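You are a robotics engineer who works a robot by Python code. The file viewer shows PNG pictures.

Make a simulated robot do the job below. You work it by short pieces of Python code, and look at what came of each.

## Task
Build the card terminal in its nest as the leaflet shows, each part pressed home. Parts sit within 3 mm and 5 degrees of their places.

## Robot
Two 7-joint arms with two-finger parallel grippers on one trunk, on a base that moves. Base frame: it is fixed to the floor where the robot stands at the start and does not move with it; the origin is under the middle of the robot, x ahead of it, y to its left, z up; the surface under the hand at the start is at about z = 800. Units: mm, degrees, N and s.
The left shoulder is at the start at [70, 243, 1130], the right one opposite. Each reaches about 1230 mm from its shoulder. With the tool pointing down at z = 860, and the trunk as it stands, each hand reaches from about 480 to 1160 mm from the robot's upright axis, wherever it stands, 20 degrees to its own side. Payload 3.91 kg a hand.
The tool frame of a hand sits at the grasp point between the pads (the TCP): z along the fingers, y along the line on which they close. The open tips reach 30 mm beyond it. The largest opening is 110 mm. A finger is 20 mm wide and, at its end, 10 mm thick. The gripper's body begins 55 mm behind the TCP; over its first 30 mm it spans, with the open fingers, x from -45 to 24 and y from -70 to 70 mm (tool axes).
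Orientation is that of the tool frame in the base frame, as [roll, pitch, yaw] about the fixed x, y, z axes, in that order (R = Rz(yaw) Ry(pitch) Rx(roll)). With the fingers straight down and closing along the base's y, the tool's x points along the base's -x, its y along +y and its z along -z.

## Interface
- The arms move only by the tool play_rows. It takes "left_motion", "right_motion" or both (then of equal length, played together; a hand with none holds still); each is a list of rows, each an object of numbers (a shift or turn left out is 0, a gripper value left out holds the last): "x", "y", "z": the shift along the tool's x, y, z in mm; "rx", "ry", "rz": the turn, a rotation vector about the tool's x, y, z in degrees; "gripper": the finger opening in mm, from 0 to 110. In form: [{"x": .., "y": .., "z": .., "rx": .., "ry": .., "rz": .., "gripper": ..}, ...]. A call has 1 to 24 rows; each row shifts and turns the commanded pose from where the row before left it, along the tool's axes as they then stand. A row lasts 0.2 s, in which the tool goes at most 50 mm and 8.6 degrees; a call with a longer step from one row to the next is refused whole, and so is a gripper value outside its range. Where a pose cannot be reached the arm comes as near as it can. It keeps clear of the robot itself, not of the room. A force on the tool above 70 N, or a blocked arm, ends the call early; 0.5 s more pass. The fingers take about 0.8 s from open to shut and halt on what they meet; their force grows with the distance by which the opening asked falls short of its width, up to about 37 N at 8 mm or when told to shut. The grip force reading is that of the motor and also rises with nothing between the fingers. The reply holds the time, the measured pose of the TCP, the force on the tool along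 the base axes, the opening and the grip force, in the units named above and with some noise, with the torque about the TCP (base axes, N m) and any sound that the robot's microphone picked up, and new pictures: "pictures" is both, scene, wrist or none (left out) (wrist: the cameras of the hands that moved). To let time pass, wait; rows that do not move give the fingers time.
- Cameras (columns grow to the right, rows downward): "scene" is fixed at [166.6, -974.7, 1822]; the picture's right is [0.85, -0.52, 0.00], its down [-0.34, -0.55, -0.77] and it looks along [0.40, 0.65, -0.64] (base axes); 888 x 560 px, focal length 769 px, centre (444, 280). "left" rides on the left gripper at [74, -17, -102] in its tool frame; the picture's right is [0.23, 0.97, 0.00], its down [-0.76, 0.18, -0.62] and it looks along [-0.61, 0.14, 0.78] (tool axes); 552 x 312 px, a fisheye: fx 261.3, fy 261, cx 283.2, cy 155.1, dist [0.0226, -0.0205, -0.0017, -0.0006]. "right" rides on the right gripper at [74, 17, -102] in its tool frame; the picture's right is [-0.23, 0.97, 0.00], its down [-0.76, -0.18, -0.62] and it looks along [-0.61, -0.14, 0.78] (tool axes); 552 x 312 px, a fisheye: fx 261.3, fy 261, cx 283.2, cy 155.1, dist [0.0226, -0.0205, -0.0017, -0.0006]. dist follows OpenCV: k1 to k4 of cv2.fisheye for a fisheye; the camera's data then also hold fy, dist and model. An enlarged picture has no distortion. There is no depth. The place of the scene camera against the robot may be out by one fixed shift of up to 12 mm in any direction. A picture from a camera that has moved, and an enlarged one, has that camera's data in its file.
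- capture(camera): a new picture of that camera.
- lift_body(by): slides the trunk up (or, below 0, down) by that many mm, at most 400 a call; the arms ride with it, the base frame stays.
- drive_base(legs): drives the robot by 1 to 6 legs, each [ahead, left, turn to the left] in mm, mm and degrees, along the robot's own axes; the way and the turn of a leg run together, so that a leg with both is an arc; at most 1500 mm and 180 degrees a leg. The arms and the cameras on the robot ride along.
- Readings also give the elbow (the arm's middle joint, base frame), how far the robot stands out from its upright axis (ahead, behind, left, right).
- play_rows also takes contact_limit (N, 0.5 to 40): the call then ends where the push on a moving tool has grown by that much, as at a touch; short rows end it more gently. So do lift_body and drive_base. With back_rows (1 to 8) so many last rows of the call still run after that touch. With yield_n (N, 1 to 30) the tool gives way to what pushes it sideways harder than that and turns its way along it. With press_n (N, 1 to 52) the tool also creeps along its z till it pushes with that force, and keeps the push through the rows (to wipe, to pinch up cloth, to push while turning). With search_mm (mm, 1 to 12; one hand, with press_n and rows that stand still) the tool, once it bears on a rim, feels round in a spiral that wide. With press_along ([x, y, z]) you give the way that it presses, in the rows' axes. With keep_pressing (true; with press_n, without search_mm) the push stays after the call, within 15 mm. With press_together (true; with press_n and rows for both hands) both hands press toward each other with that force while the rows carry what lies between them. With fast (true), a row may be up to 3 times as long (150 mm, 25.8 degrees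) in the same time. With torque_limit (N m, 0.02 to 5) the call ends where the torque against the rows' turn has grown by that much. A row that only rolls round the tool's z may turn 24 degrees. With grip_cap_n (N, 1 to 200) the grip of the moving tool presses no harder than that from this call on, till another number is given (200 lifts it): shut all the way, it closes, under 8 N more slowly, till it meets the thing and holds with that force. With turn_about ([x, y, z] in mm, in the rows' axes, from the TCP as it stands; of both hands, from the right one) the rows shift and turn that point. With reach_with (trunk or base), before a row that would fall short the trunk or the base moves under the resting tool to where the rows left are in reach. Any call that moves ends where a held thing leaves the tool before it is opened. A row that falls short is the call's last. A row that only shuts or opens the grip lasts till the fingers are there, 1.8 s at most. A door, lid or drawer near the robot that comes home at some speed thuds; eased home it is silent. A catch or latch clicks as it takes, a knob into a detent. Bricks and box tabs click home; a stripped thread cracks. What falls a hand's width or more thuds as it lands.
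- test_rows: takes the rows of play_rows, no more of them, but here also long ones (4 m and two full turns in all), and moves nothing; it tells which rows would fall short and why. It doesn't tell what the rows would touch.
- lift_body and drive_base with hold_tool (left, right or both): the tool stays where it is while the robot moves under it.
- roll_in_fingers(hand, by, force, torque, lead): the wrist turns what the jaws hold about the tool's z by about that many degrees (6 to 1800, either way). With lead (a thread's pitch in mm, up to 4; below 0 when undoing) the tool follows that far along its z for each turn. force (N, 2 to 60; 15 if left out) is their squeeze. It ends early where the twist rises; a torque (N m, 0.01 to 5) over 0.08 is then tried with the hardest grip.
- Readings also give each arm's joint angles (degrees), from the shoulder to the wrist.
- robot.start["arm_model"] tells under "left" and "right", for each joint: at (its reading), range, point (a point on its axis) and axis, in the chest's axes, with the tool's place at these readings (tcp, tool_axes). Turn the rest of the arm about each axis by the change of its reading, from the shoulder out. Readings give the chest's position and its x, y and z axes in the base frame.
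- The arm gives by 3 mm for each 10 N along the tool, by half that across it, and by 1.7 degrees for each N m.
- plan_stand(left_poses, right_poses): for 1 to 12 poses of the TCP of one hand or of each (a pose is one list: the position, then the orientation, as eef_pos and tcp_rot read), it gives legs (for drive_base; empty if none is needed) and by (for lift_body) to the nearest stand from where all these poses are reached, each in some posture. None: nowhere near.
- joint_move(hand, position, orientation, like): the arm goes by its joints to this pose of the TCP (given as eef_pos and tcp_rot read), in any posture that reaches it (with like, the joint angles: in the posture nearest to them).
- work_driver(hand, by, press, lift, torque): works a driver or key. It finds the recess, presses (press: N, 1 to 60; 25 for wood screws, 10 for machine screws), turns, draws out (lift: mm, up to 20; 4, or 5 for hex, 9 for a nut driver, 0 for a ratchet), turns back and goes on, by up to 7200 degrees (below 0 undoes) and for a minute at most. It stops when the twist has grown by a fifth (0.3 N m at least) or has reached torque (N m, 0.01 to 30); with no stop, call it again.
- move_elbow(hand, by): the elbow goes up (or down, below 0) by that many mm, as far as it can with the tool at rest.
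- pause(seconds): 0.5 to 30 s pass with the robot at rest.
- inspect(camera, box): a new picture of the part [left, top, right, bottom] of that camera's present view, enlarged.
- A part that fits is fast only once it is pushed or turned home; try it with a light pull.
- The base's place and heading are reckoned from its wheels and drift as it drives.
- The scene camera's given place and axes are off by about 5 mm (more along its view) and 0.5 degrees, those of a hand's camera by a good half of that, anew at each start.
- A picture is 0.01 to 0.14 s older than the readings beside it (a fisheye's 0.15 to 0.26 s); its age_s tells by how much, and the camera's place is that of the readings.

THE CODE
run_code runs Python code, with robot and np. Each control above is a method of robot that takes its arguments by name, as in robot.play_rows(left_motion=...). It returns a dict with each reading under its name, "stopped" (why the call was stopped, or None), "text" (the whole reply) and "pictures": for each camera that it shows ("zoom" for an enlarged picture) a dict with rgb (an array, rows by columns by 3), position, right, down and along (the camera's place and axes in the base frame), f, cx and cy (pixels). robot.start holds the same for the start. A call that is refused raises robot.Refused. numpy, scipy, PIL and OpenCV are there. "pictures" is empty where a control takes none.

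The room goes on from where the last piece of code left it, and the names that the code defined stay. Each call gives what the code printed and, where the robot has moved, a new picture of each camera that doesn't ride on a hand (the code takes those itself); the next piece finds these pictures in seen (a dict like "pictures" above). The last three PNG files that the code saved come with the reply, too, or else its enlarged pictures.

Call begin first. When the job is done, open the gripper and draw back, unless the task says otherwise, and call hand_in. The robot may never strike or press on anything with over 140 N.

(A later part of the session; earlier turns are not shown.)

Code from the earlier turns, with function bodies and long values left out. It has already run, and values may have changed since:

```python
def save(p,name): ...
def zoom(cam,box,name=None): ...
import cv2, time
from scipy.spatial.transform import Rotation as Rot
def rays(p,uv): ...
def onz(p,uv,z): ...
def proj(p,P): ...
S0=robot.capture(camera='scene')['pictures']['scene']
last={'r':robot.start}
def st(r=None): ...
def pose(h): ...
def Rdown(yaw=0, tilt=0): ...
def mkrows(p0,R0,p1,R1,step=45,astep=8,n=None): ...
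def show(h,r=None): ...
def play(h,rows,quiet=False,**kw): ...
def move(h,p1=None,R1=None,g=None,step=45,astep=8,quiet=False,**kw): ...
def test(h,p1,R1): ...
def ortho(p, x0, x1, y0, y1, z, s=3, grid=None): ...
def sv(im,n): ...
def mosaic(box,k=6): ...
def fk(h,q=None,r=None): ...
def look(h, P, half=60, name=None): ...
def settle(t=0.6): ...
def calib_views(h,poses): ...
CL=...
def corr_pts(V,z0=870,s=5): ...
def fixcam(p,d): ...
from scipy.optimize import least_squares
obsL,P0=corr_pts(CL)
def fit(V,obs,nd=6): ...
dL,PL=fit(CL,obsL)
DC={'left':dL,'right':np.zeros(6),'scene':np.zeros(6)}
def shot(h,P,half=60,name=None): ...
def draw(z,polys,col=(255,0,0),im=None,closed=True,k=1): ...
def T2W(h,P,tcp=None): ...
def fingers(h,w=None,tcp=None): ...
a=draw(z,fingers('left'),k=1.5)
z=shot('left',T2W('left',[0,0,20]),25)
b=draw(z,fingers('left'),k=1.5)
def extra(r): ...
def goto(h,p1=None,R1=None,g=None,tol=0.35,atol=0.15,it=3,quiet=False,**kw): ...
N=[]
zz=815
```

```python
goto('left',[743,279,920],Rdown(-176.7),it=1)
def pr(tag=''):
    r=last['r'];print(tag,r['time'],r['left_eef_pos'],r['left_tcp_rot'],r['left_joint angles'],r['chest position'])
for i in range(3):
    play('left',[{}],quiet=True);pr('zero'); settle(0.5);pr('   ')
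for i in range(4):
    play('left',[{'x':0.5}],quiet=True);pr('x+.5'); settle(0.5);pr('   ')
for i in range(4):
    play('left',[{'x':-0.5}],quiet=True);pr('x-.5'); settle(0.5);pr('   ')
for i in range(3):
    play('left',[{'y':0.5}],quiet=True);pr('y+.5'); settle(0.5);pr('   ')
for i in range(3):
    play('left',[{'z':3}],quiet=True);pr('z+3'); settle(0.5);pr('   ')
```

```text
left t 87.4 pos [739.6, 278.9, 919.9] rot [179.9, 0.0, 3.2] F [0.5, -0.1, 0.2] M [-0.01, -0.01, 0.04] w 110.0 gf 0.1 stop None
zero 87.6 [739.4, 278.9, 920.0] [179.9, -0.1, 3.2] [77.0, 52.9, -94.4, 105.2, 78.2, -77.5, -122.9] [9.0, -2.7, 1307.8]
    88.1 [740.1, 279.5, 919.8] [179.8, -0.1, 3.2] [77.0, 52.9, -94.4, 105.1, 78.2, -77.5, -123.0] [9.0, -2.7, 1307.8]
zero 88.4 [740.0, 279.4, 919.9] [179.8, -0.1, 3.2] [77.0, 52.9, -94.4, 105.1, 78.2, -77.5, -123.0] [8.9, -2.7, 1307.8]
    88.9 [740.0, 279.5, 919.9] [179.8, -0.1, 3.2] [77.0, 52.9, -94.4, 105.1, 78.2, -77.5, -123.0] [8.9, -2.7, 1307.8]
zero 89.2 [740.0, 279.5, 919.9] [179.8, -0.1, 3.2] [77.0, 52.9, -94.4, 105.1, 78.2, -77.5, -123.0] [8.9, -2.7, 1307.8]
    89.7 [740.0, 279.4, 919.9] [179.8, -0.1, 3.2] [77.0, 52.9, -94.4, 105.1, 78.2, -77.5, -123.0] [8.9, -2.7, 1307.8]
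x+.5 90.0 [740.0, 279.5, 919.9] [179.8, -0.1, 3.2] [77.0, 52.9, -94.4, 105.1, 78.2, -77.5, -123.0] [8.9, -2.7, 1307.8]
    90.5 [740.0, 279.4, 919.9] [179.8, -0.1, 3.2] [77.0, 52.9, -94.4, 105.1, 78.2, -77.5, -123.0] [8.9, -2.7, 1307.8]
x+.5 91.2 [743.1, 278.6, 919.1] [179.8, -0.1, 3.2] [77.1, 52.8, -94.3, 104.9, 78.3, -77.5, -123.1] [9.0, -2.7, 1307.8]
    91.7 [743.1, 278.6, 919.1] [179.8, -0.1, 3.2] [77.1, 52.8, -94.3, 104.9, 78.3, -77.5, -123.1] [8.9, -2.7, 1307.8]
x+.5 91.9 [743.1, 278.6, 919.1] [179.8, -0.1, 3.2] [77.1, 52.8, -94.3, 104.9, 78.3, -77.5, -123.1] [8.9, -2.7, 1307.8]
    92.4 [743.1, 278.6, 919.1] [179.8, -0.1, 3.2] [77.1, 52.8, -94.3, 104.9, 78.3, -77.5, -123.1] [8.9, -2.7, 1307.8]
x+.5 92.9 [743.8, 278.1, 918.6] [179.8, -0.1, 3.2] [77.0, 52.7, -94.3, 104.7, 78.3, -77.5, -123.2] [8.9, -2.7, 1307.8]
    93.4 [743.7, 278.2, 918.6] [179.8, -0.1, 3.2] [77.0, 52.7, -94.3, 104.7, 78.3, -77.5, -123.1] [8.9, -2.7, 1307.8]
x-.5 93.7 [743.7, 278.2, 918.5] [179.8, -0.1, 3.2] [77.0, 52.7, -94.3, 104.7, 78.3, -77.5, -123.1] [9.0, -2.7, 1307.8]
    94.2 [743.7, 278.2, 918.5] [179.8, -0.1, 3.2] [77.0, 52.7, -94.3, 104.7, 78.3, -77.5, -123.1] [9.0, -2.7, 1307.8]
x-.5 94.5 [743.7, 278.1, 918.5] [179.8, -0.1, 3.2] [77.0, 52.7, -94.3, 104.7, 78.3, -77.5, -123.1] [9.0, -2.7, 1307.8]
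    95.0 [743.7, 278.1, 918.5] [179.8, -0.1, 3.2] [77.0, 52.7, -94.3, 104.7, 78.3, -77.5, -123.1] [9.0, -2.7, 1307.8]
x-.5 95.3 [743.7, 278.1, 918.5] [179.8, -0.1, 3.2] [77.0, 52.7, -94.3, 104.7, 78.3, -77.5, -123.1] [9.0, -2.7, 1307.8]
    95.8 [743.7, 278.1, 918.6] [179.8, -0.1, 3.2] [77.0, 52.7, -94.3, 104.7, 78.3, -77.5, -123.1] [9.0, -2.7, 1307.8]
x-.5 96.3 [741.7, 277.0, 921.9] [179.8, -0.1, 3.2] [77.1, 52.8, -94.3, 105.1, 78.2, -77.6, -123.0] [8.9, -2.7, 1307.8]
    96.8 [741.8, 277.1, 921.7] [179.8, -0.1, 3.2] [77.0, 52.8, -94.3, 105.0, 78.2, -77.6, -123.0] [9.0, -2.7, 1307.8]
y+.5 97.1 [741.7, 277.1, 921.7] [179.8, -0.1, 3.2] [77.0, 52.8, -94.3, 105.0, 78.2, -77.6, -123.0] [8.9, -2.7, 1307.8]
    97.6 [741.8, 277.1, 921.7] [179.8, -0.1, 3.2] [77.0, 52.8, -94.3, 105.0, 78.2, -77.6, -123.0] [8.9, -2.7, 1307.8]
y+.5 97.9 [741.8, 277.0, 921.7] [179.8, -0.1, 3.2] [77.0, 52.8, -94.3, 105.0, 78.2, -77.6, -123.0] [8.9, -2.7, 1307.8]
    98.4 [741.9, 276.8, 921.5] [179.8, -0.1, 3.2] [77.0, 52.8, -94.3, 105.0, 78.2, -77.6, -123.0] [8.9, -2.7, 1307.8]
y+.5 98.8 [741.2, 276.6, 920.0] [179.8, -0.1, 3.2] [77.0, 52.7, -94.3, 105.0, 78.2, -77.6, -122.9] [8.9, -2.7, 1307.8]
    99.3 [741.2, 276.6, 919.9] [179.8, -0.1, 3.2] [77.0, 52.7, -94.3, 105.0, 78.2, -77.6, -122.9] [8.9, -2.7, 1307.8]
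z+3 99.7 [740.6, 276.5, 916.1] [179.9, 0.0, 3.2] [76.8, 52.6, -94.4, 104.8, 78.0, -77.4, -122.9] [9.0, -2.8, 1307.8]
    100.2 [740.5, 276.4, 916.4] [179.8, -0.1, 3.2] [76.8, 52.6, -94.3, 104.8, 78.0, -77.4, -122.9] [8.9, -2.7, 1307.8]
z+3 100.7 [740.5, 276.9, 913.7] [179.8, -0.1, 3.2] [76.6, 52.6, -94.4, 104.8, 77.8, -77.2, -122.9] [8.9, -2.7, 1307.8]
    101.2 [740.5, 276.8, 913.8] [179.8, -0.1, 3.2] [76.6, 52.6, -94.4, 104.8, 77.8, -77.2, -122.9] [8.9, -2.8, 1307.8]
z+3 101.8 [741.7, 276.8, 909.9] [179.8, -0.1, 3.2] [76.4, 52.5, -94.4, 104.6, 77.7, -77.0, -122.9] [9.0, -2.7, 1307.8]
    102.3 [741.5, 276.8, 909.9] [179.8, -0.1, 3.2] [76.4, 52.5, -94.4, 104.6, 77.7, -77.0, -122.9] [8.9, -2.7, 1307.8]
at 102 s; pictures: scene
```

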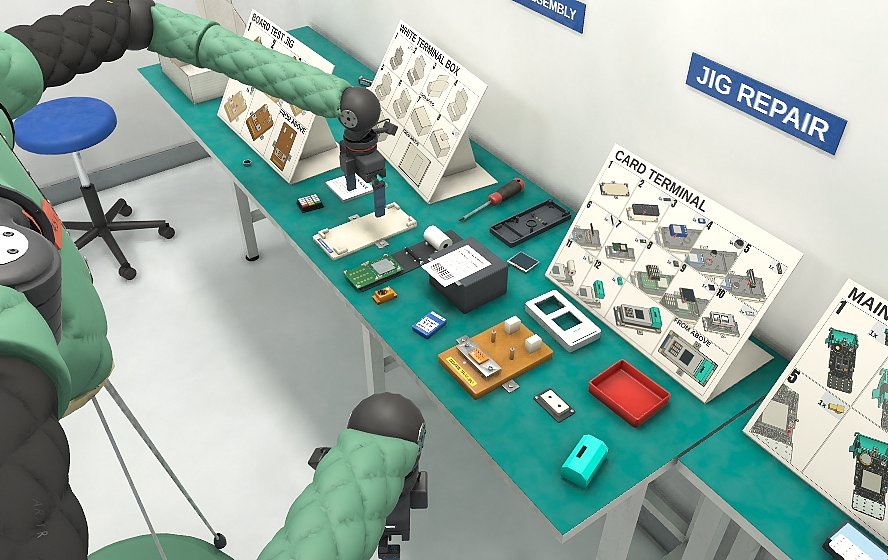

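```python
def pr(tag=''):
    r=last['r'];print(tag,r['time'],r['left_eef_pos'],r['left_tcp_rot'])
for k in range(2):
    play('left',[{'z':-15}],quiet=True);pr('up')
    play('left',[{'z':15},{}],quiet=True);pr('dn'); settle(0.5);pr('   ')
for k in range(2):
    play('left',[{'z':-15}],quiet=True);pr('up')
    play('left',[{'z':3}]*5,quiet=True,contact_limit=5);pr('dn cl'); settle(0.5);pr('   ')
for k in range(2):
    play('left',[{'z':-15}],quiet=True);pr('up')
    play('left',[{'z':1}]*15,quiet=True,contact_limit=5);pr('dn slow'); settle(0.5);pr('   ')
for k in range(4):
    play('left',[{'z':-15,'x':0.5}],quiet=True);pr('up')
    play('left',[{'z':3}]*5,quiet=True,contact_limit=5);pr('dn cl +.5'); settle(0.5);pr('   ')
for k in range(6):
    play('left',[{'z':2}]*2,quiet=True,contact_limit=5);pr('dn 4')
```

```text
up 103.0 [743.0, 276.9, 924.7] [179.8, -0.1, 3.2]
dn 103.6 [743.2, 276.5, 909.4] [179.9, 0.0, 3.2]
    104.1 [742.8, 276.4, 909.8] [179.8, -0.1, 3.2]
up 104.9 [743.9, 275.5, 924.2] [179.8, -0.1, 3.2]
dn 105.4 [743.7, 276.0, 911.0] [179.9, 0.0, 3.2]
    105.9 [743.5, 276.3, 911.2] [179.8, -0.1, 3.2]
up 106.7 [744.9, 276.2, 925.8] [179.8, -0.1, 3.2]
dn cl 108.4 [742.1, 276.2, 911.3] [179.8, -0.1, 3.2]
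    108.9 [742.3, 275.9, 911.1] [179.8, -0.1, 3.2]
up 109.6 [742.6, 277.7, 926.2] [179.8, -0.1, 3.3]
dn cl 111.0 [742.7, 276.0, 910.3] [179.9, -0.1, 3.1]
    111.5 [742.7, 276.0, 910.5] [179.9, -0.1, 3.1]
up 112.3 [741.8, 276.5, 926.1] [179.9, -0.1, 3.1]
dn slow 115.6 [741.8, 275.8, 910.9] [179.9, -0.1, 3.1]
    116.1 [741.8, 275.8, 911.0] [179.9, -0.1, 3.1]
up 116.9 [741.4, 276.5, 925.8] [179.9, -0.1, 3.1]
dn slow 120.3 [740.8, 275.6, 911.6] [179.9, -0.1, 3.1]
    120.8 [740.8, 275.6, 911.6] [179.9, -0.1, 3.1]
up 121.6 [742.3, 276.4, 926.7] [179.9, -0.1, 3.1]
dn cl +.5 122.9 [742.1, 277.5, 911.0] [179.9, -0.1, 3.1]
    123.4 [742.0, 277.5, 911.2] [179.9, -0.1, 3.1]
up 124.0 [744.5, 276.4, 924.6] [179.9, -0.1, 3.1]
dn cl +.5 125.3 [743.2, 275.9, 911.7] [180.0, 0.0, 3.1]
    125.8 [743.2, 275.8, 912.0] [179.9, -0.1, 3.1]
up 126.6 [743.4, 278.7, 926.0] [179.9, -0.1, 3.1]
dn cl +.5 128.2 [743.7, 277.9, 911.5] [179.9, -0.1, 3.1]
    128.7 [743.9, 277.6, 911.4] [179.9, -0.1, 3.1]
up 129.5 [744.0, 277.9, 926.0] [179.9, -0.1, 3.1]
dn cl +.5 131.1 [744.7, 277.1, 911.7] [179.9, -0.1, 3.1]
    131.6 [744.8, 276.8, 911.5] [179.9, -0.1, 3.1]
dn 4 132.4 [743.2, 276.5, 906.1] [179.9, -0.1, 3.1]
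dn 4 133.3 [743.4, 277.6, 902.8] [179.9, -0.1, 3.1]
dn 4 134.1 [743.1, 275.8, 898.4] [179.9, 0.0, 3.1]
dn 4 134.9 [744.4, 275.8, 894.7] [179.8, 0.0, 3.4]
dn 4 135.7 [745.7, 277.3, 890.6] [179.9, 0.0, 3.4]
dn 4 136.5 [743.6, 277.3, 886.2] [179.9, -0.1, 3.3]
at 137 s; pictures: scene
```

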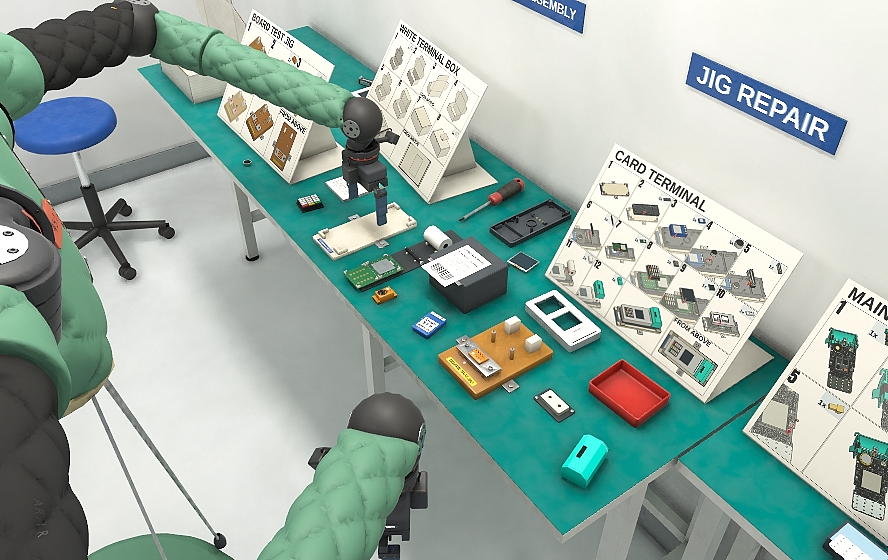

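```python
def lift(by,h='left',quiet=False,**kw):
    r=robot.lift_body(by=float(by),**kw); st(r)
    if not quiet: show(h)
    extra(r); return r
play('left',[{'z':-30}],quiet=True); settle(1); pr('start')
for by in (-5,-5,-5,-2,-2,19):
    lift(by,quiet=True,contact_limit=5); pr(by); settle(0.5); pr('    ')
for by in (-5,-5,-1,-1,-1,13):
    lift(by,quiet=True); pr(by); settle(0.5); pr('    ')
```

```text
start 138.3 [743.9, 276.7, 917.6] [179.8, -0.1, 3.3]
-5 139.4 [745.4, 278.9, 913.0] [179.8, -0.1, 3.3]
     139.9 [745.6, 278.5, 912.7] [179.8, -0.1, 3.3]
-5 140.8 [743.7, 277.2, 908.8] [179.8, -0.1, 3.3]
     141.3 [743.5, 277.2, 908.4] [179.8, -0.1, 3.3]
-5 142.3 [744.3, 278.2, 902.9] [179.8, -0.1, 3.3]
     142.8 [744.4, 278.2, 902.8] [179.8, -0.1, 3.3]
-2 143.7 [745.2, 278.2, 901.4] [179.8, -0.1, 3.3]
     144.2 [745.4, 278.0, 901.2] [179.8, -0.1, 3.3]
-2 145.1 [744.2, 278.4, 897.4] [179.8, -0.1, 3.3]
     145.6 [744.2, 278.4, 897.5] [179.8, -0.1, 3.3]
19 147.4 [745.0, 277.4, 916.0] [179.8, -0.1, 3.3]
     147.9 [744.9, 277.3, 916.1] [179.8, -0.1, 3.3]
-5 148.8 [743.5, 277.8, 912.9] [179.8, -0.1, 3.3]
     149.3 [744.9, 277.5, 912.0] [179.8, -0.1, 3.3]
-5 150.1 [744.9, 277.1, 907.7] [179.8, -0.1, 3.3]
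     150.7 [745.0, 277.2, 907.5] [179.8, -0.1, 3.3]
-1 151.2 [744.8, 277.2, 907.6] [179.8, -0.1, 3.3]
     151.7 [744.9, 277.2, 907.6] [179.8, -0.1, 3.3]
-1 152.2 [744.3, 278.8, 905.9] [179.8, -0.1, 3.3]
     152.7 [744.3, 278.8, 906.1] [179.8, -0.1, 3.3]
-1 153.4 [744.8, 277.8, 904.3] [179.8, -0.1, 3.3]
     153.9 [744.7, 277.9, 904.4] [179.8, -0.1, 3.3]
13 154.8 [744.3, 278.7, 916.8] [179.8, 0.0, 3.3]
     155.3 [744.0, 278.8, 917.3] [179.8, -0.1, 3.3]
at 155 s; pictures: scene
```

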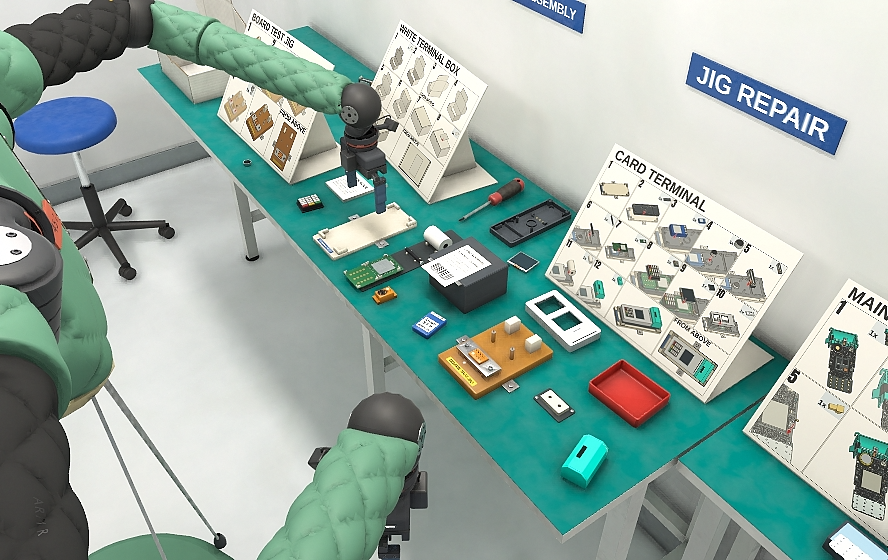

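```python
ref=None
def shift(a,b):
    A=cv2.cvtColor(a['rgb'].astype('uint8'),cv2.COLOR_RGB2GRAY).astype('float32');B=cv2.cvtColor(b['rgb'].astype('uint8'),cv2.COLOR_RGB2GRAY).astype('float32')
    W=np.eye(2,3,dtype='float32'); cc,W=cv2.findTransformECC(A,B,W,cv2.MOTION_TRANSLATION,(3,100,1e-5),None,5); return W[:,2]
pp=robot.capture(camera='left')['pictures']['left']; C0=np.array([833,320,818.]); uv=proj(pp,C0)[0]; print(uv)
bx=[uv[0]-35,max(0,uv[1]-35),uv[0]+35,max(0,uv[1]-35)+70]
for k in range(8):
    play('left',[{'z':-15}],quiet=True); play('left',[{'z':3}]*5,quiet=True,contact_limit=5); settle(0.8)
    z=zoom('left',bx,'a.png')
    if ref is None: ref=z
    sc=np.linalg.norm(C0-z['position'])/z['f']
    with np.printoptions(precision=2): print(last['r']['left_eef_pos'],last['r']['left_tcp_rot'],'seen shift mm',shift(ref,z)*sc,'predicted',(proj(z,C0)-proj(ref,C0))[0]*sc)
```

```text
[260.2 -48.5]
[742.7, 277.4, 918.1] [179.8, -0.1, 3.3] seen shift mm [0. 0.] predicted [0. 0.]
[743.7, 278.1, 915.9] [179.8, -0.1, 3.3] seen shift mm [0.45 0.02] predicted [ 0.72 -0.36]
[742.6, 277.4, 916.9] [179.8, -0.1, 3.3] seen shift mm [-0.46  0.2 ] predicted [0.33 1.85]
[743.5, 276.5, 915.4] [179.8, -0.1, 3.3] seen shift mm [-0.66  0.48] predicted [-0.79 -0.08]
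[744.5, 277.9, 917.2] [179.8, -0.1, 3.3] seen shift mm [0.15 0.62] predicted [1.48 0.83]
[743.9, 278.3, 916.4] [179.8, -0.1, 3.3] seen shift mm [-1.17  0.66] predicted [ 0.15 -2.13]
[743.7, 279.3, 916.2] [179.8, -0.1, 3.3] seen shift mm [0.16 0.56] predicted [-0.14 -0.4 ]
[744.3, 278.3, 915.7] [179.8, -0.1, 3.3] seen shift mm [-0.14  0.33] predicted [-0.35 -0.94]
at 179 s; pictures: scene, a.png
```

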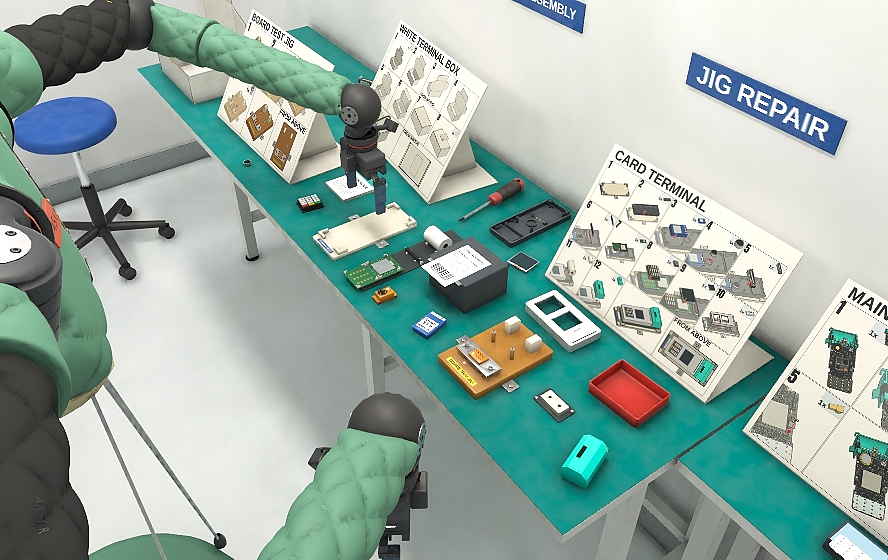

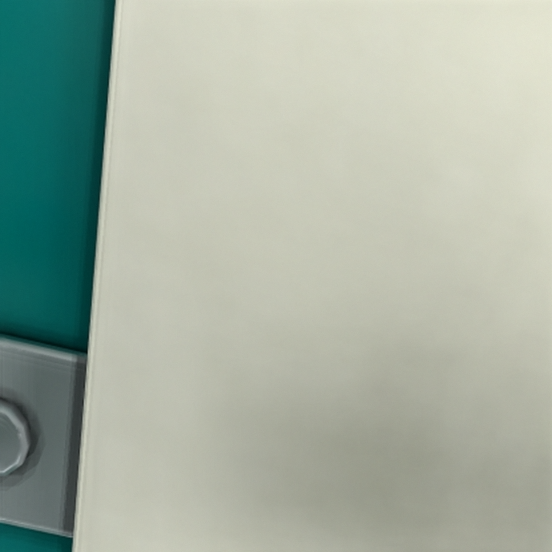

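```python
def meas(h):
    r=last['r']; return np.array(r[h+'_eef_pos'],float),Rot.from_euler('xyz',r[h+'_tcp_rot'],degrees=True)
E={}
def reset(h,v=1.0):
    p,R=meas(h); E[h]=dict(p=p,R=R,v=v,va=0.03,lastm=p.copy())
def upd(h,p=None,R=None):
    e=E[h]
    if p is None:
        p,R=meas(h)
        if np.linalg.norm(p-e['lastm'])<0.45: return
        e['lastm']=p.copy()
    if np.linalg.norm(p-e['p'])>4.5:
        print('  (pose differs from command by',p-e['p'],')'); e['v']=25; e['va']=1
    k=e['v']/(e['v']+0.8); e['p']=e['p']+k*(p-e['p']); e['v']*=1-k
    k=e['va']/(e['va']+0.025); e['R']=e['R']*Rot.from_rotvec(k*(e['R'].inv()*R).as_rotvec()); e['va']*=1-k
def pose(h): return E[h]['p'].copy(),E[h]['R']
def play(h,rows,quiet=False,**kw):
    r=robot.play_rows(**{h+'_motion':rows},**kw); st(r)
    e=E[h]
    if r['stopped'] or any(k in kw for k in('press_n','yield_n','search_mm','reach_with')): reset(h)
    else:
        d=0;a=0
        for w in rows:
            t=np.array([w.get(k,0) for k in 'xyz'],float); rv=np.radians([w.get(k,0) for k in('rx','ry','rz')])
            e['p']=e['p']+e['R'].apply(t); e['R']=e['R']*Rot.from_rotvec(rv); d+=np.linalg.norm(t); a+=np.degrees(np.linalg.norm(rv))
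        e['v']+=(0.003*d)**2+(0.005*a)**2+0.005; e['va']+=(0.0003*d)**2+(0.001*a)**2+0.0002
    if not quiet: show(h,r)
    extra(r); return r
def settle(t=0.6,h='left'):
    r=robot.pause(seconds=t); st(r); extra(r)
    if np.linalg.norm(r[h+'_ft_force'])<3.5: upd(h)
    return r
def goto(h,p1=None,R1=None,g=None,it=2,quiet=False,**kw):
    p0,R0=pose(h)
    p1=p0 if p1 is None else np.array(p1,float); R1=R0 if R1 is None else R1
    for i in range(it):
        r=move(h,p1,R1,g if i==0 else None,quiet=True,**kw)
        if r['stopped']: return r
        settle(0.5,h)
        p,R=pose(h)
        if np.linalg.norm(p-p1)<0.3 and np.degrees((R.inv()*R1).magnitude())<0.15: break
    if not quiet: show(h)
    return r
def lift(by,h='left',quiet=False,**kw):
    r=robot.lift_body(by=float(by),**kw); st(r); reset('left');reset('right')
    if not quiet: show(h)
    extra(r); return r
def drive(legs,**kw):
    r=robot.drive_base(legs=legs,**kw); st(r); extra(r); robot.pause(seconds=1); st(robot.pause(seconds=.5)); reset('left');reset('right')
    print('base',last['r']['robot x, y, heading'],'stop',r['stopped']); return r
# nominal camera mount
def camR(p): return Rot.from_matrix(np.array([p['right'],p['down'],p['along']],float).T)
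MT={'left':(np.mean([v['tcp'][1].inv().apply(v['position']-v['tcp'][0]) for v in CL],0),Rot.concatenate([v['tcp'][1].inv()*camR(v) for v in CL]).mean())}
with np.printoptions(precision=3): print(MT['left'][0],MT['left'][1].as_matrix().T, np.std([v['tcp'][1].inv().apply(v['position']-v['tcp'][0]) for v in CL],0),np.std([np.degrees((MT['left'][1].inv()*v['tcp'][1].inv()*camR(v)).as_rotvec()) for v in CL],0))
reset('left');reset('right')
test('left',[1050,105,835],Rdown(0))
test('left',[750,-444,835],Rdown(-60))
print(robot.plan_stand(left_poses=[[1050,105,835,180,0,180],[660,280,840,180,0,180],[622,711,835,180,0,180],[750,-444,840,180,0,120]])['text'])
```

```text
[  73.487  -17.351 -101.951] [[ 0.228  0.974  0.   ]
 [-0.761  0.178 -0.623]
 [-0.607  0.142  0.782]] [0.679 0.819 0.716] [0.094 0.06  0.092]
every row is in reach
left hand would fall short: row 6 (row 6: joint 2 at its end (1 is at the shoulder); short by 4.0 mm and 0.0 degrees; the last pose is in reach with the trunk moved by -50.0 mm; with reach_with the robot looks for a place from which the rows are in reach)
legs: [[225.0, -75.0, 0.0]]
by: 0.0
at 179 s; pictures: scene
```

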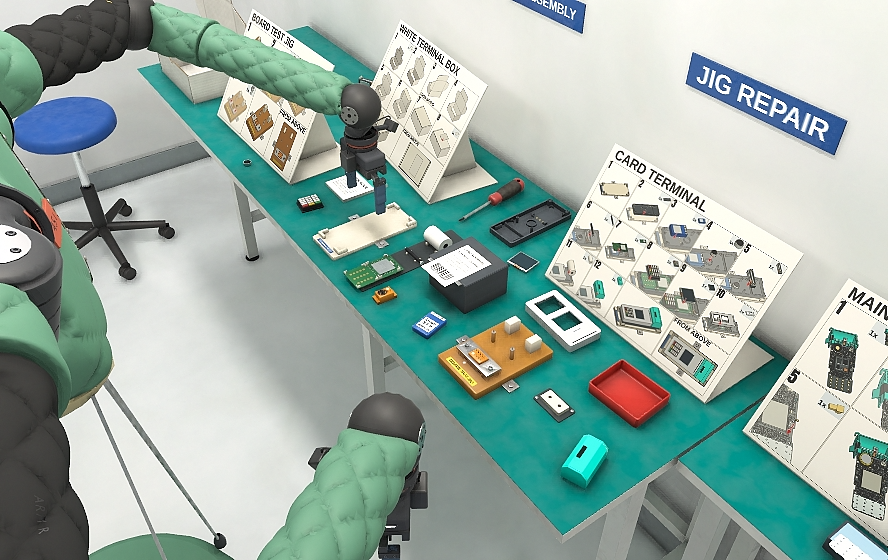

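```python
def setcam(z,p,R,h):
    z=dict(z); mp,mR=MT[h]
    z['position']=p+R.apply(mp); z['right'],z['down'],z['along']=(R*mR).as_matrix().T
    z=fixcam(z,DC[h]); z['tcp']=(p,R); z['hand']=h; return z
lastcam={}
def shot(h,P,half=60,name=None,fuse=True):
    z=dict(look(h,P,half,name))
    if h=='scene': return fixcam(z,DC[h])
    mp,mR=MT[h]; R=camR(z)*mR.inv(); p=np.array(z['position'])-R.apply(mp)
    if np.linalg.norm(last['r'][h+'_ft_force'])<3.5 and fuse:
        if h not in lastcam or np.linalg.norm(lastcam[h]-p)>0.45: upd(h,p,R)
        lastcam[h]=p; p,R=pose(h)
    else:
        p2,R2=meas(h); p=(p+p2)/2
    return setcam(z,p,R,h)
def intool(z): return setcam(z,np.zeros(3),Rot.identity(),z['hand'])
class Fr:
    def __init__(s,o,yaw): s.o=np.array(o,float); s.yaw=yaw; s.R=Rot.from_euler('z',yaw,degrees=True)
    def w(s,P): return s.R.apply(np.array(P,float))+s.o
    def l(s,P): return s.R.inv().apply(np.array(P,float)-s.o)
    def cam(s,z):
        q=dict(z); q['position']=s.l(z['position'])
        for k in('right','down','along'): q[k]=s.R.inv().apply(np.array(z[k]))
        return q
def gain(im,g=0.55): return (255*(im/255.)**g).astype('uint8')
goto('left',[720,200,1000],Rdown(0),it=1)
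drive([[80,0,0]])
goto('left',[1000,105,930],Rdown(0)); print(last['r']['left_elbow'],last['r']['left_joint angles'])
SH=[shot('left',[1020,105,810],100,'a.png')]
sv(gain(ortho(SH[0],920,1170,30,180,815,4,10)),'b.png')
```

```text
left t 184.1 pos [720.4, 198.6, 1000.6] rot [179.9, 0.0, 179.8] F [0.4, 0.2, -0.7] M [0.0, 0.01, 0.04] w 110.0 gf 0.0 stop None
base [76.5, 0.3, -0.0] stop None
left t 192.0 pos [999.7, 104.6, 929.7] rot [-179.9, 0.2, -179.8] F [-0.4, 0.2, -0.3] M [0.0, -0.01, 0.0] w 110.0 gf 0.1 stop None
[630.7, 453.3, 1171.8] [73.3, 26.8, -82.6, 75.0, 75.4, -85.3, 47.9]
at 192 s; pictures: scene, a.png, b.png
```

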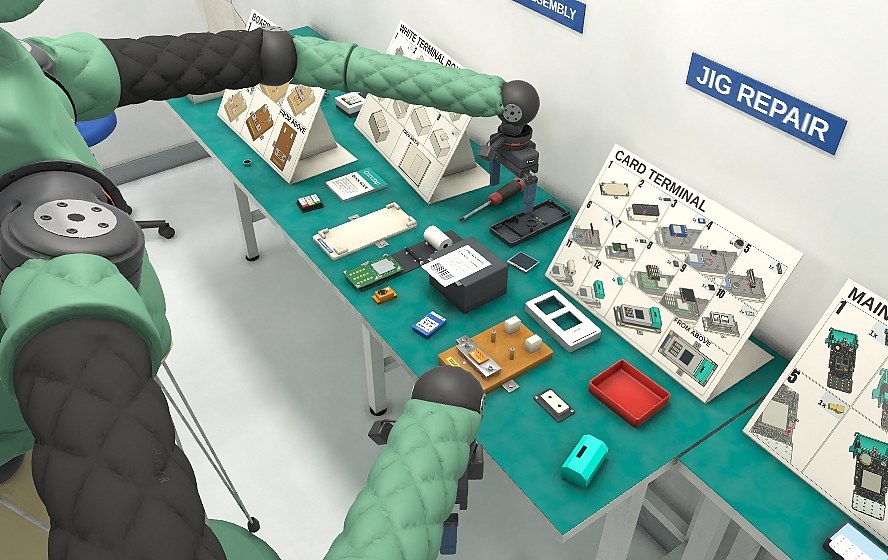

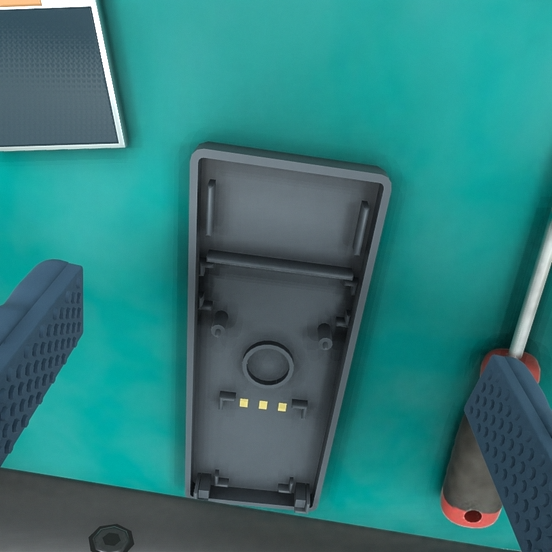

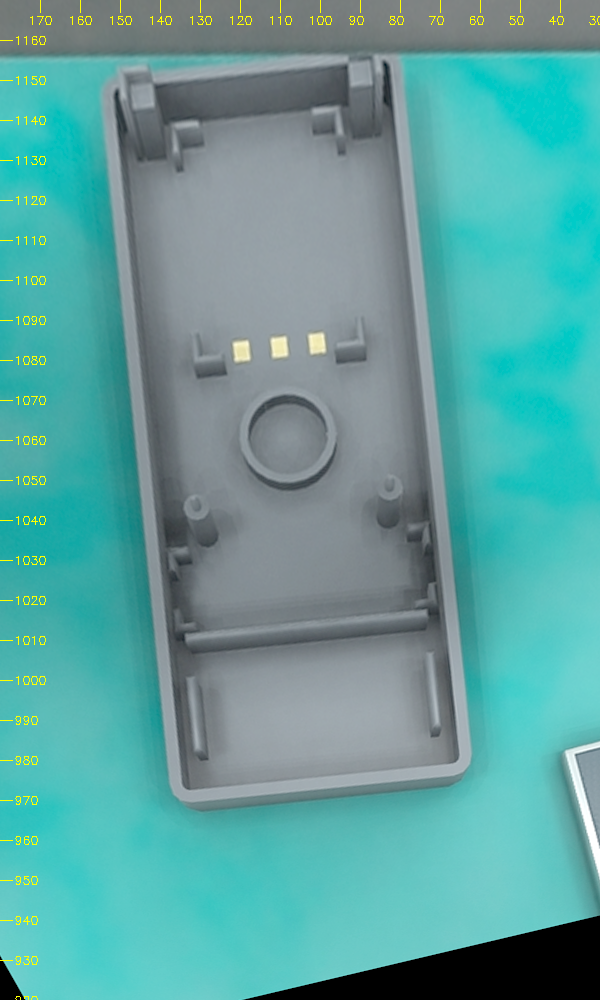

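```python
print(onz(S0,[[575,213],[530,184],[790,362],[308,26]],800))
goto('left',[1062,108,890],Rdown(5.5)); print(last['r']['left_elbow'],last['r']['left_joint angles'])
SH.append(shot('left',[1010,105,810],65)); SH.append(shot('left',[1100,110,810],60))
F=Fr([1062,108,800],5.5)
sv(np.hstack([gain(ortho(F.cam(z),-105,105,-50,50,14,5,10),.7) for z in SH]),'b.png')
```

```text
[[1188.4  108.7  800. ]
 [1173.   261.7  800. ]
 [1222.7 -469.5  800. ]
 [1116.5 1451.9  800. ]]
left t 194.3 pos [1062.5, 108.8, 889.0] rot [179.9, -0.2, -174.2] F [0.1, -0.2, 0.0] M [-0.03, -0.01, 0.02] w 110.0 gf 0.0 stop None
[646.9, 395.7, 1162.5] [72.5, 20.2, -82.7, 59.2, 75.2, -82.3, 44.7]
at 194 s; pictures: scene, b.png
```

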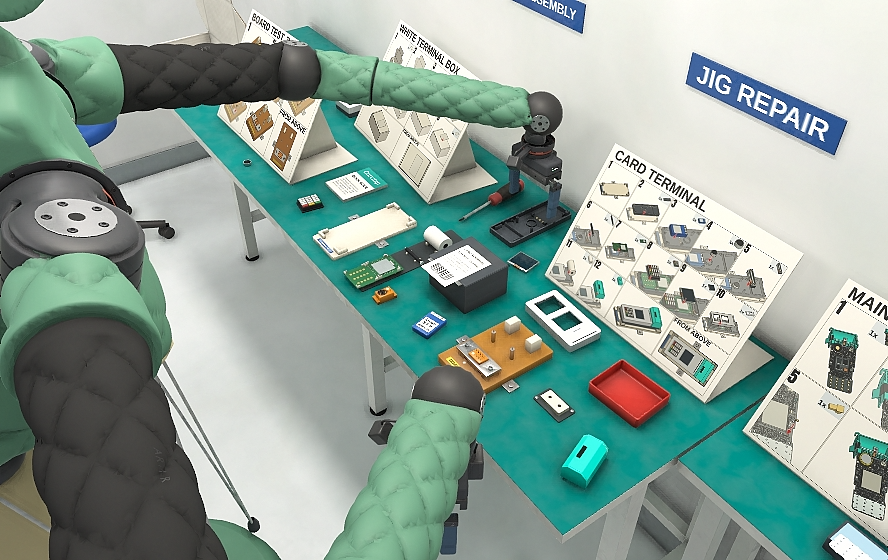

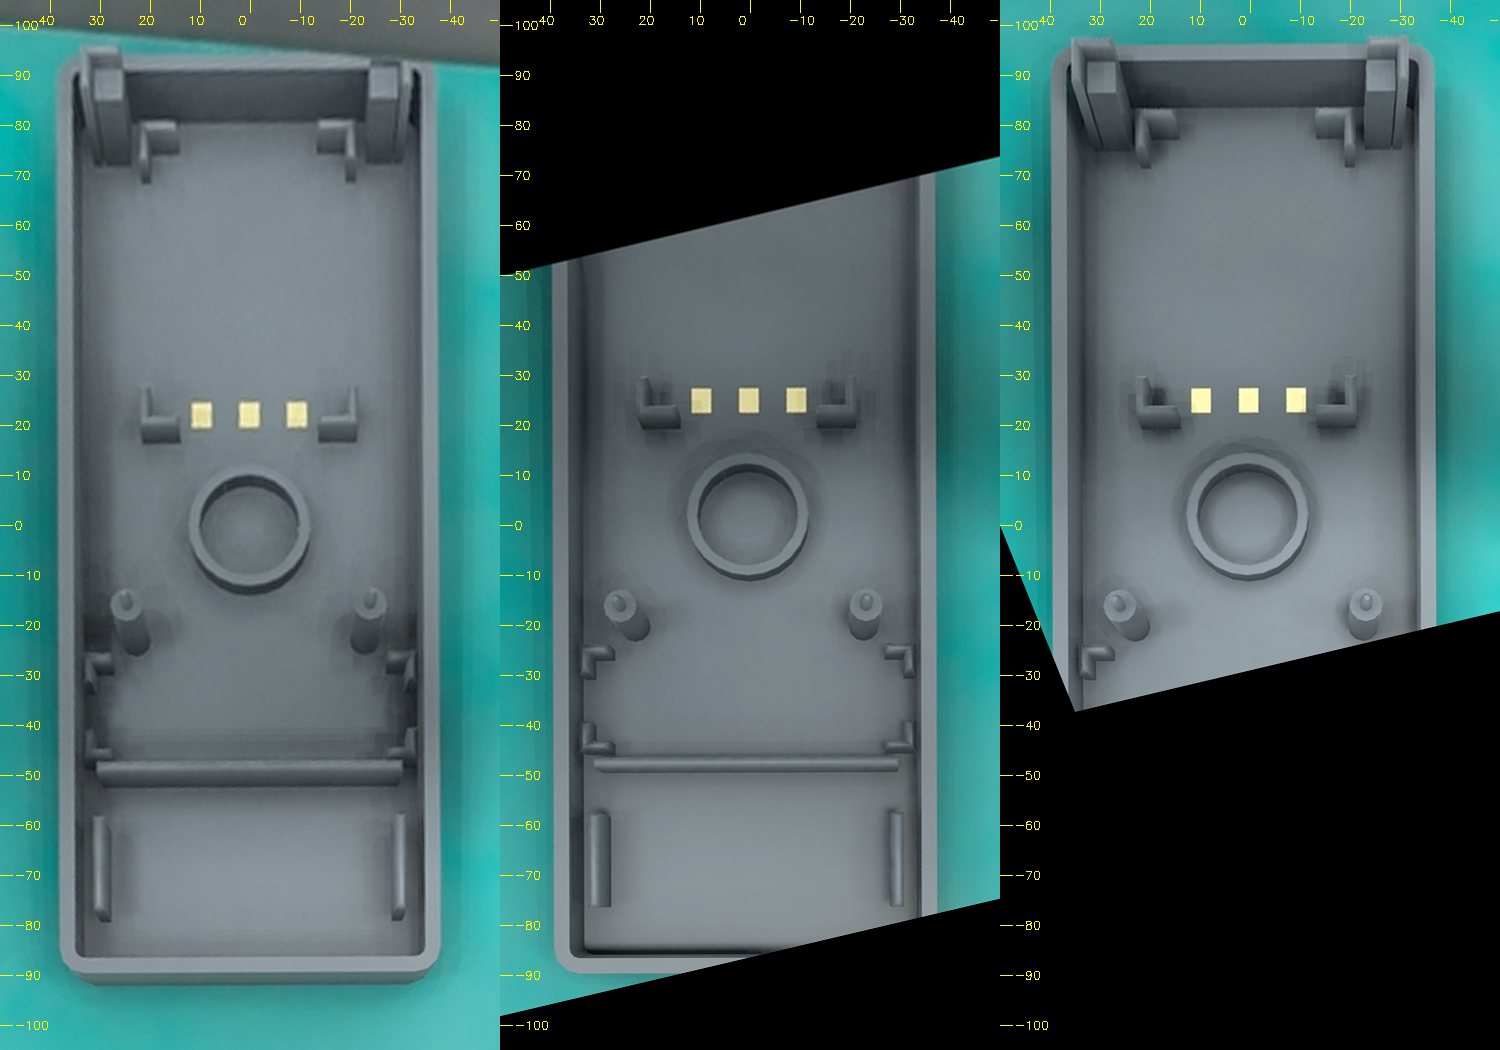

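```python
def down(h,z,cl=6,step=4,**kw):
    p,R=pose(h); r=move(h,[p[0],p[1],z],R,step=step,contact_limit=cl,quiet=True,**kw); 
    if not r['stopped']: settle(0.5,h)
    show(h); return r
def grip(h,w,cap=200,n=1):
    r=play(h,[{'gripper':w}]+[{}]*n,grip_cap_n=cap,quiet=True); r=robot.pause(seconds=0.5); st(r); extra(r); show(h); return r
def up(h,dz,step=10,**kw):
    p,R=pose(h); r=move(h,p+[0,0,dz],R,step=step,quiet=True,**kw)
    if not r['stopped']: settle(0.5,h)
    show(h); return r
c=F.w([3,0.5,0])
goto('left',[c[0],c[1],860],Rdown(5.5),g=96)
down('left',833.5)
z=shot('left',[1040,105,812],70); sv(draw(z,fingers('left'),k=1.5),'a.png')
```

```text
left t 196.9 pos [1064.7, 110.3, 859.8] rot [-179.9, 0.2, -174.2] F [-0.2, -0.6, 0.5] M [-0.01, 0.02, -0.03] w 95.8 gf 0.1 stop None
left t 199.2 pos [1066.0, 108.8, 834.9] rot [-179.9, 0.2, -174.2] F [-0.1, 0.6, 0.4] M [0.0, -0.03, 0.03] w 95.8 gf 0.1 stop None
at 199 s; pictures: scene, a.png
```

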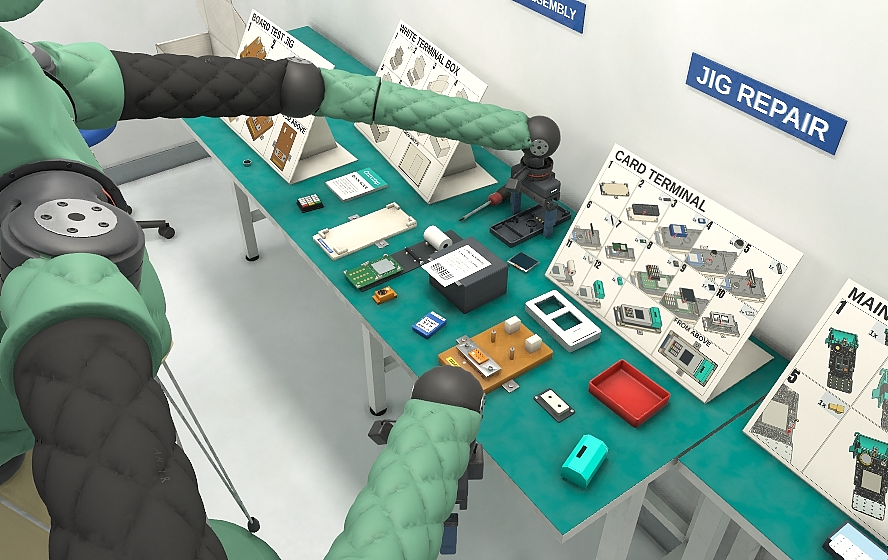

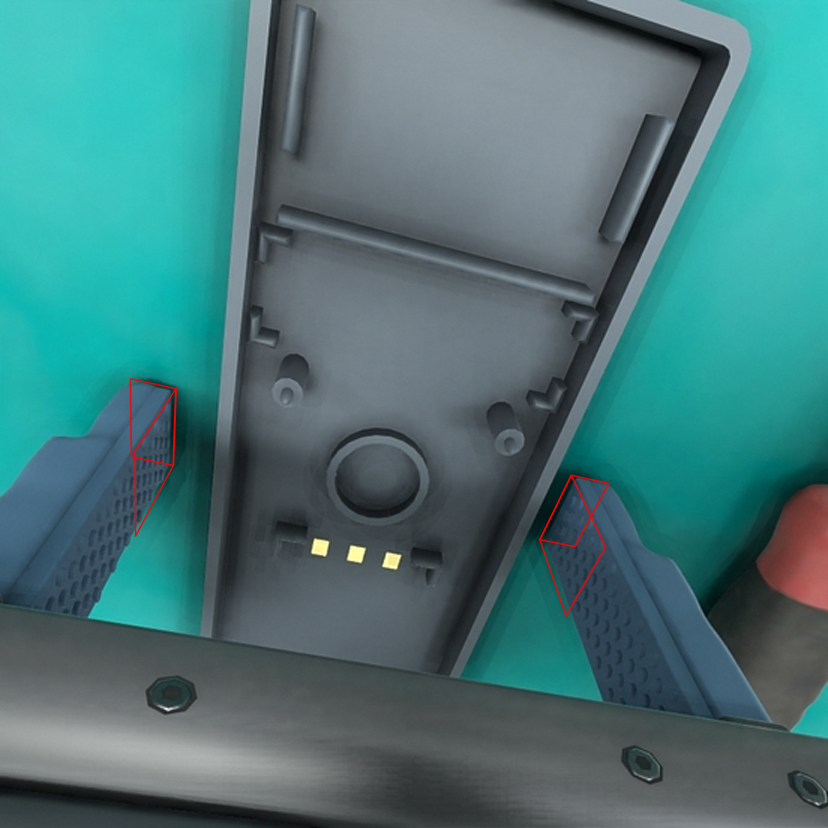

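```python
grip('left',0,cap=30)
zg=pose('left')[0][2]; print('zg',zg)
up('left',60)
z=shot('left',T2W('left',[45,0,20]),65)
Fh=Fr(np.r_[pose('left')[0][:2],pose('left')[0][2]-33.5],5.5)
def handview(z):
    # camera in a hand-fixed frame: x = -tool x, y = tool y, z up, origin at the fingertips' middle
    return setcam(z,np.array([0,0,30.]),Rdown(0),z['hand'])
HS=handview(z)
sv(gain(ortho(HS,-105,40,-50,50,11,7,10),.7),'a.png')
```

```text
left t 201.0 pos [1066.3, 108.5, 834.8] rot [179.8, 0.0, -174.5] F [-0.3, -0.3, -0.2] M [0.03, 0.02, -0.02] w 74.9 gf 28.2 stop None
zg 833.8024769478245
left t 203.2 pos [1066.5, 109.4, 894.1] rot [179.8, 0.0, -174.5] F [0.0, -0.5, -1.2] M [0.0, 0.0, -0.03] w 74.9 gf 28.5 stop None
at 203 s; pictures: scene, a.png
```

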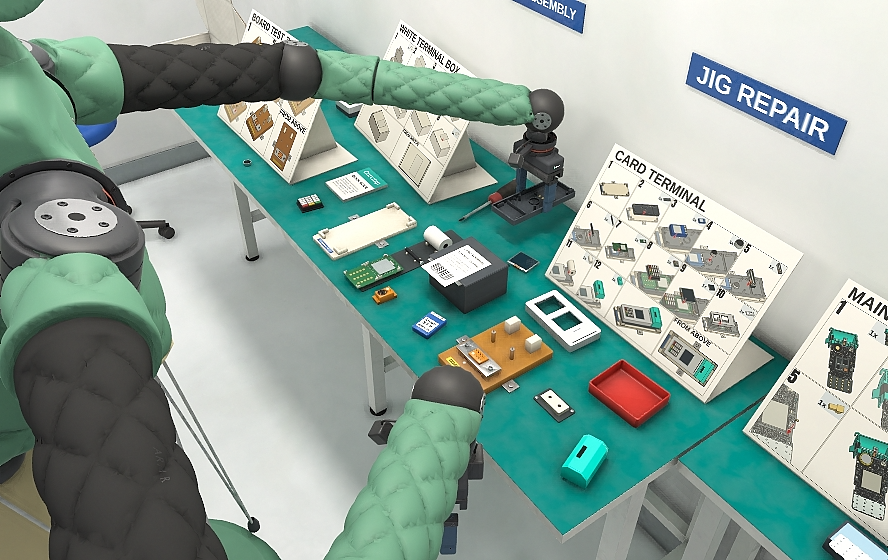

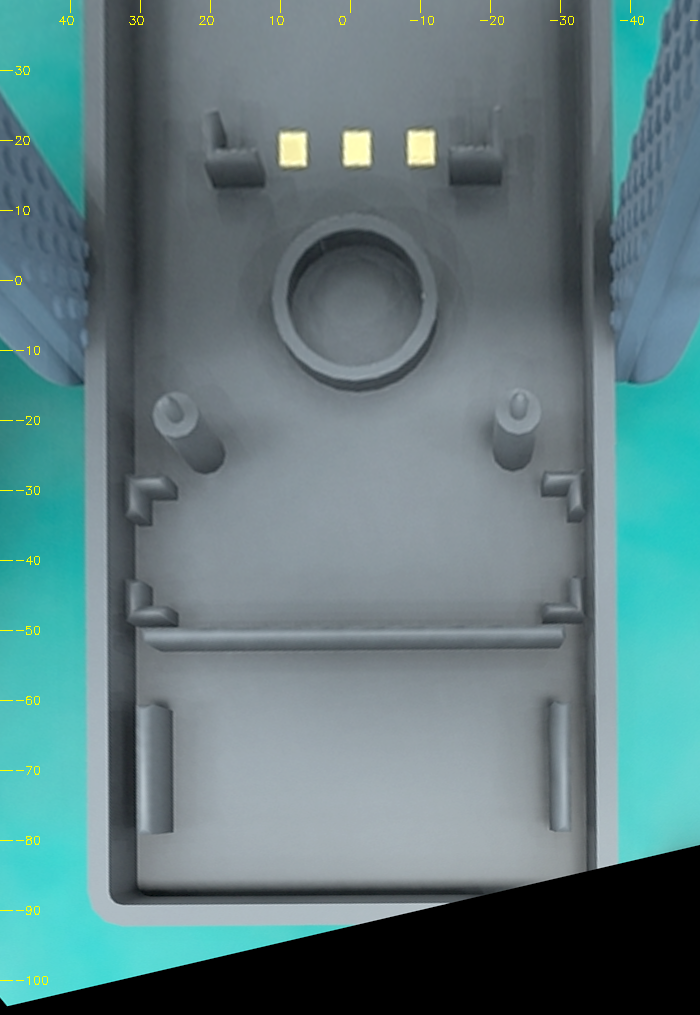

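```python
up('left',70,step=30)
goto('left',[770,230,965],Rdown(5.5),it=1,step=35)
goto('left',[745,270,965],Rdown(-85),it=1)
goto('left',[743.5,279,965],Rdown(-176.7),it=1)
NF=Fr([743.5,279,810],3.3)
goto('left',NF.w([-50,0,110]),Rdown(-176.7))
a=shot('left',NF.w([0,0,0]),130,'b.png')
goto('left',NF.w([0,0,70]),Rdown(-176.7))
z=shot('left',NF.w([70,0,5]),70,'c.png')
sv(np.hstack([ortho(NF.cam(a),-120,110,-70,70,7,4,10),ortho(NF.cam(z),-120,110,-70,70,7,4,10)]),'a.png')
```

```text
left t 204.7 pos [1065.6, 109.3, 964.2] rot [179.8, 0.0, -174.5] F [-0.5, -0.4, -0.9] M [-0.02, 0.0, 0.02] w 74.9 gf 28.9 stop None
   > heard: thud
   > stopped in row 5 (left hand): the held thing left the tool; the commanded pose is now the measured one
left t 205.9 pos [979.3, 144.3, 964.8] rot [179.8, 0.0, -174.4] F [0.2, 0.0, -0.2] M [-0.01, -0.06, 0.0] w 51.5 gf 0.1 stop stopped in row 5 (left hand): the held thing left the tool; the commanded pose is now the measured one
left t 209.5 pos [743.7, 271.7, 964.1] rot [179.5, 0.2, 94.9] F [0.0, -1.0, -0.4] M [0.01, 0.02, 0.0] w 0.0 gf 16.7 stop None
left t 213.3 pos [743.6, 277.9, 964.0] rot [-180.0, -0.3, 3.3] F [0.7, 0.1, -0.8] M [-0.02, 0.0, -0.01] w 0.0 gf 16.5 stop None
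left t 215.6 pos [694.3, 275.9, 919.3] rot [-179.7, 0.2, 3.4] F [-0.8, 0.7, 0.1] M [0.02, 0.0, 0.03] w 0.0 gf 16.4 stop None
left t 218.0 pos [742.6, 278.7, 880.2] rot [-179.9, 0.2, 3.3] F [-0.2, -0.6, 0.2] M [-0.01, 0.0, -0.01] w 0.0 gf 16.7 stop None
at 218 s; pictures: scene, b.png, c.png, a.png
```

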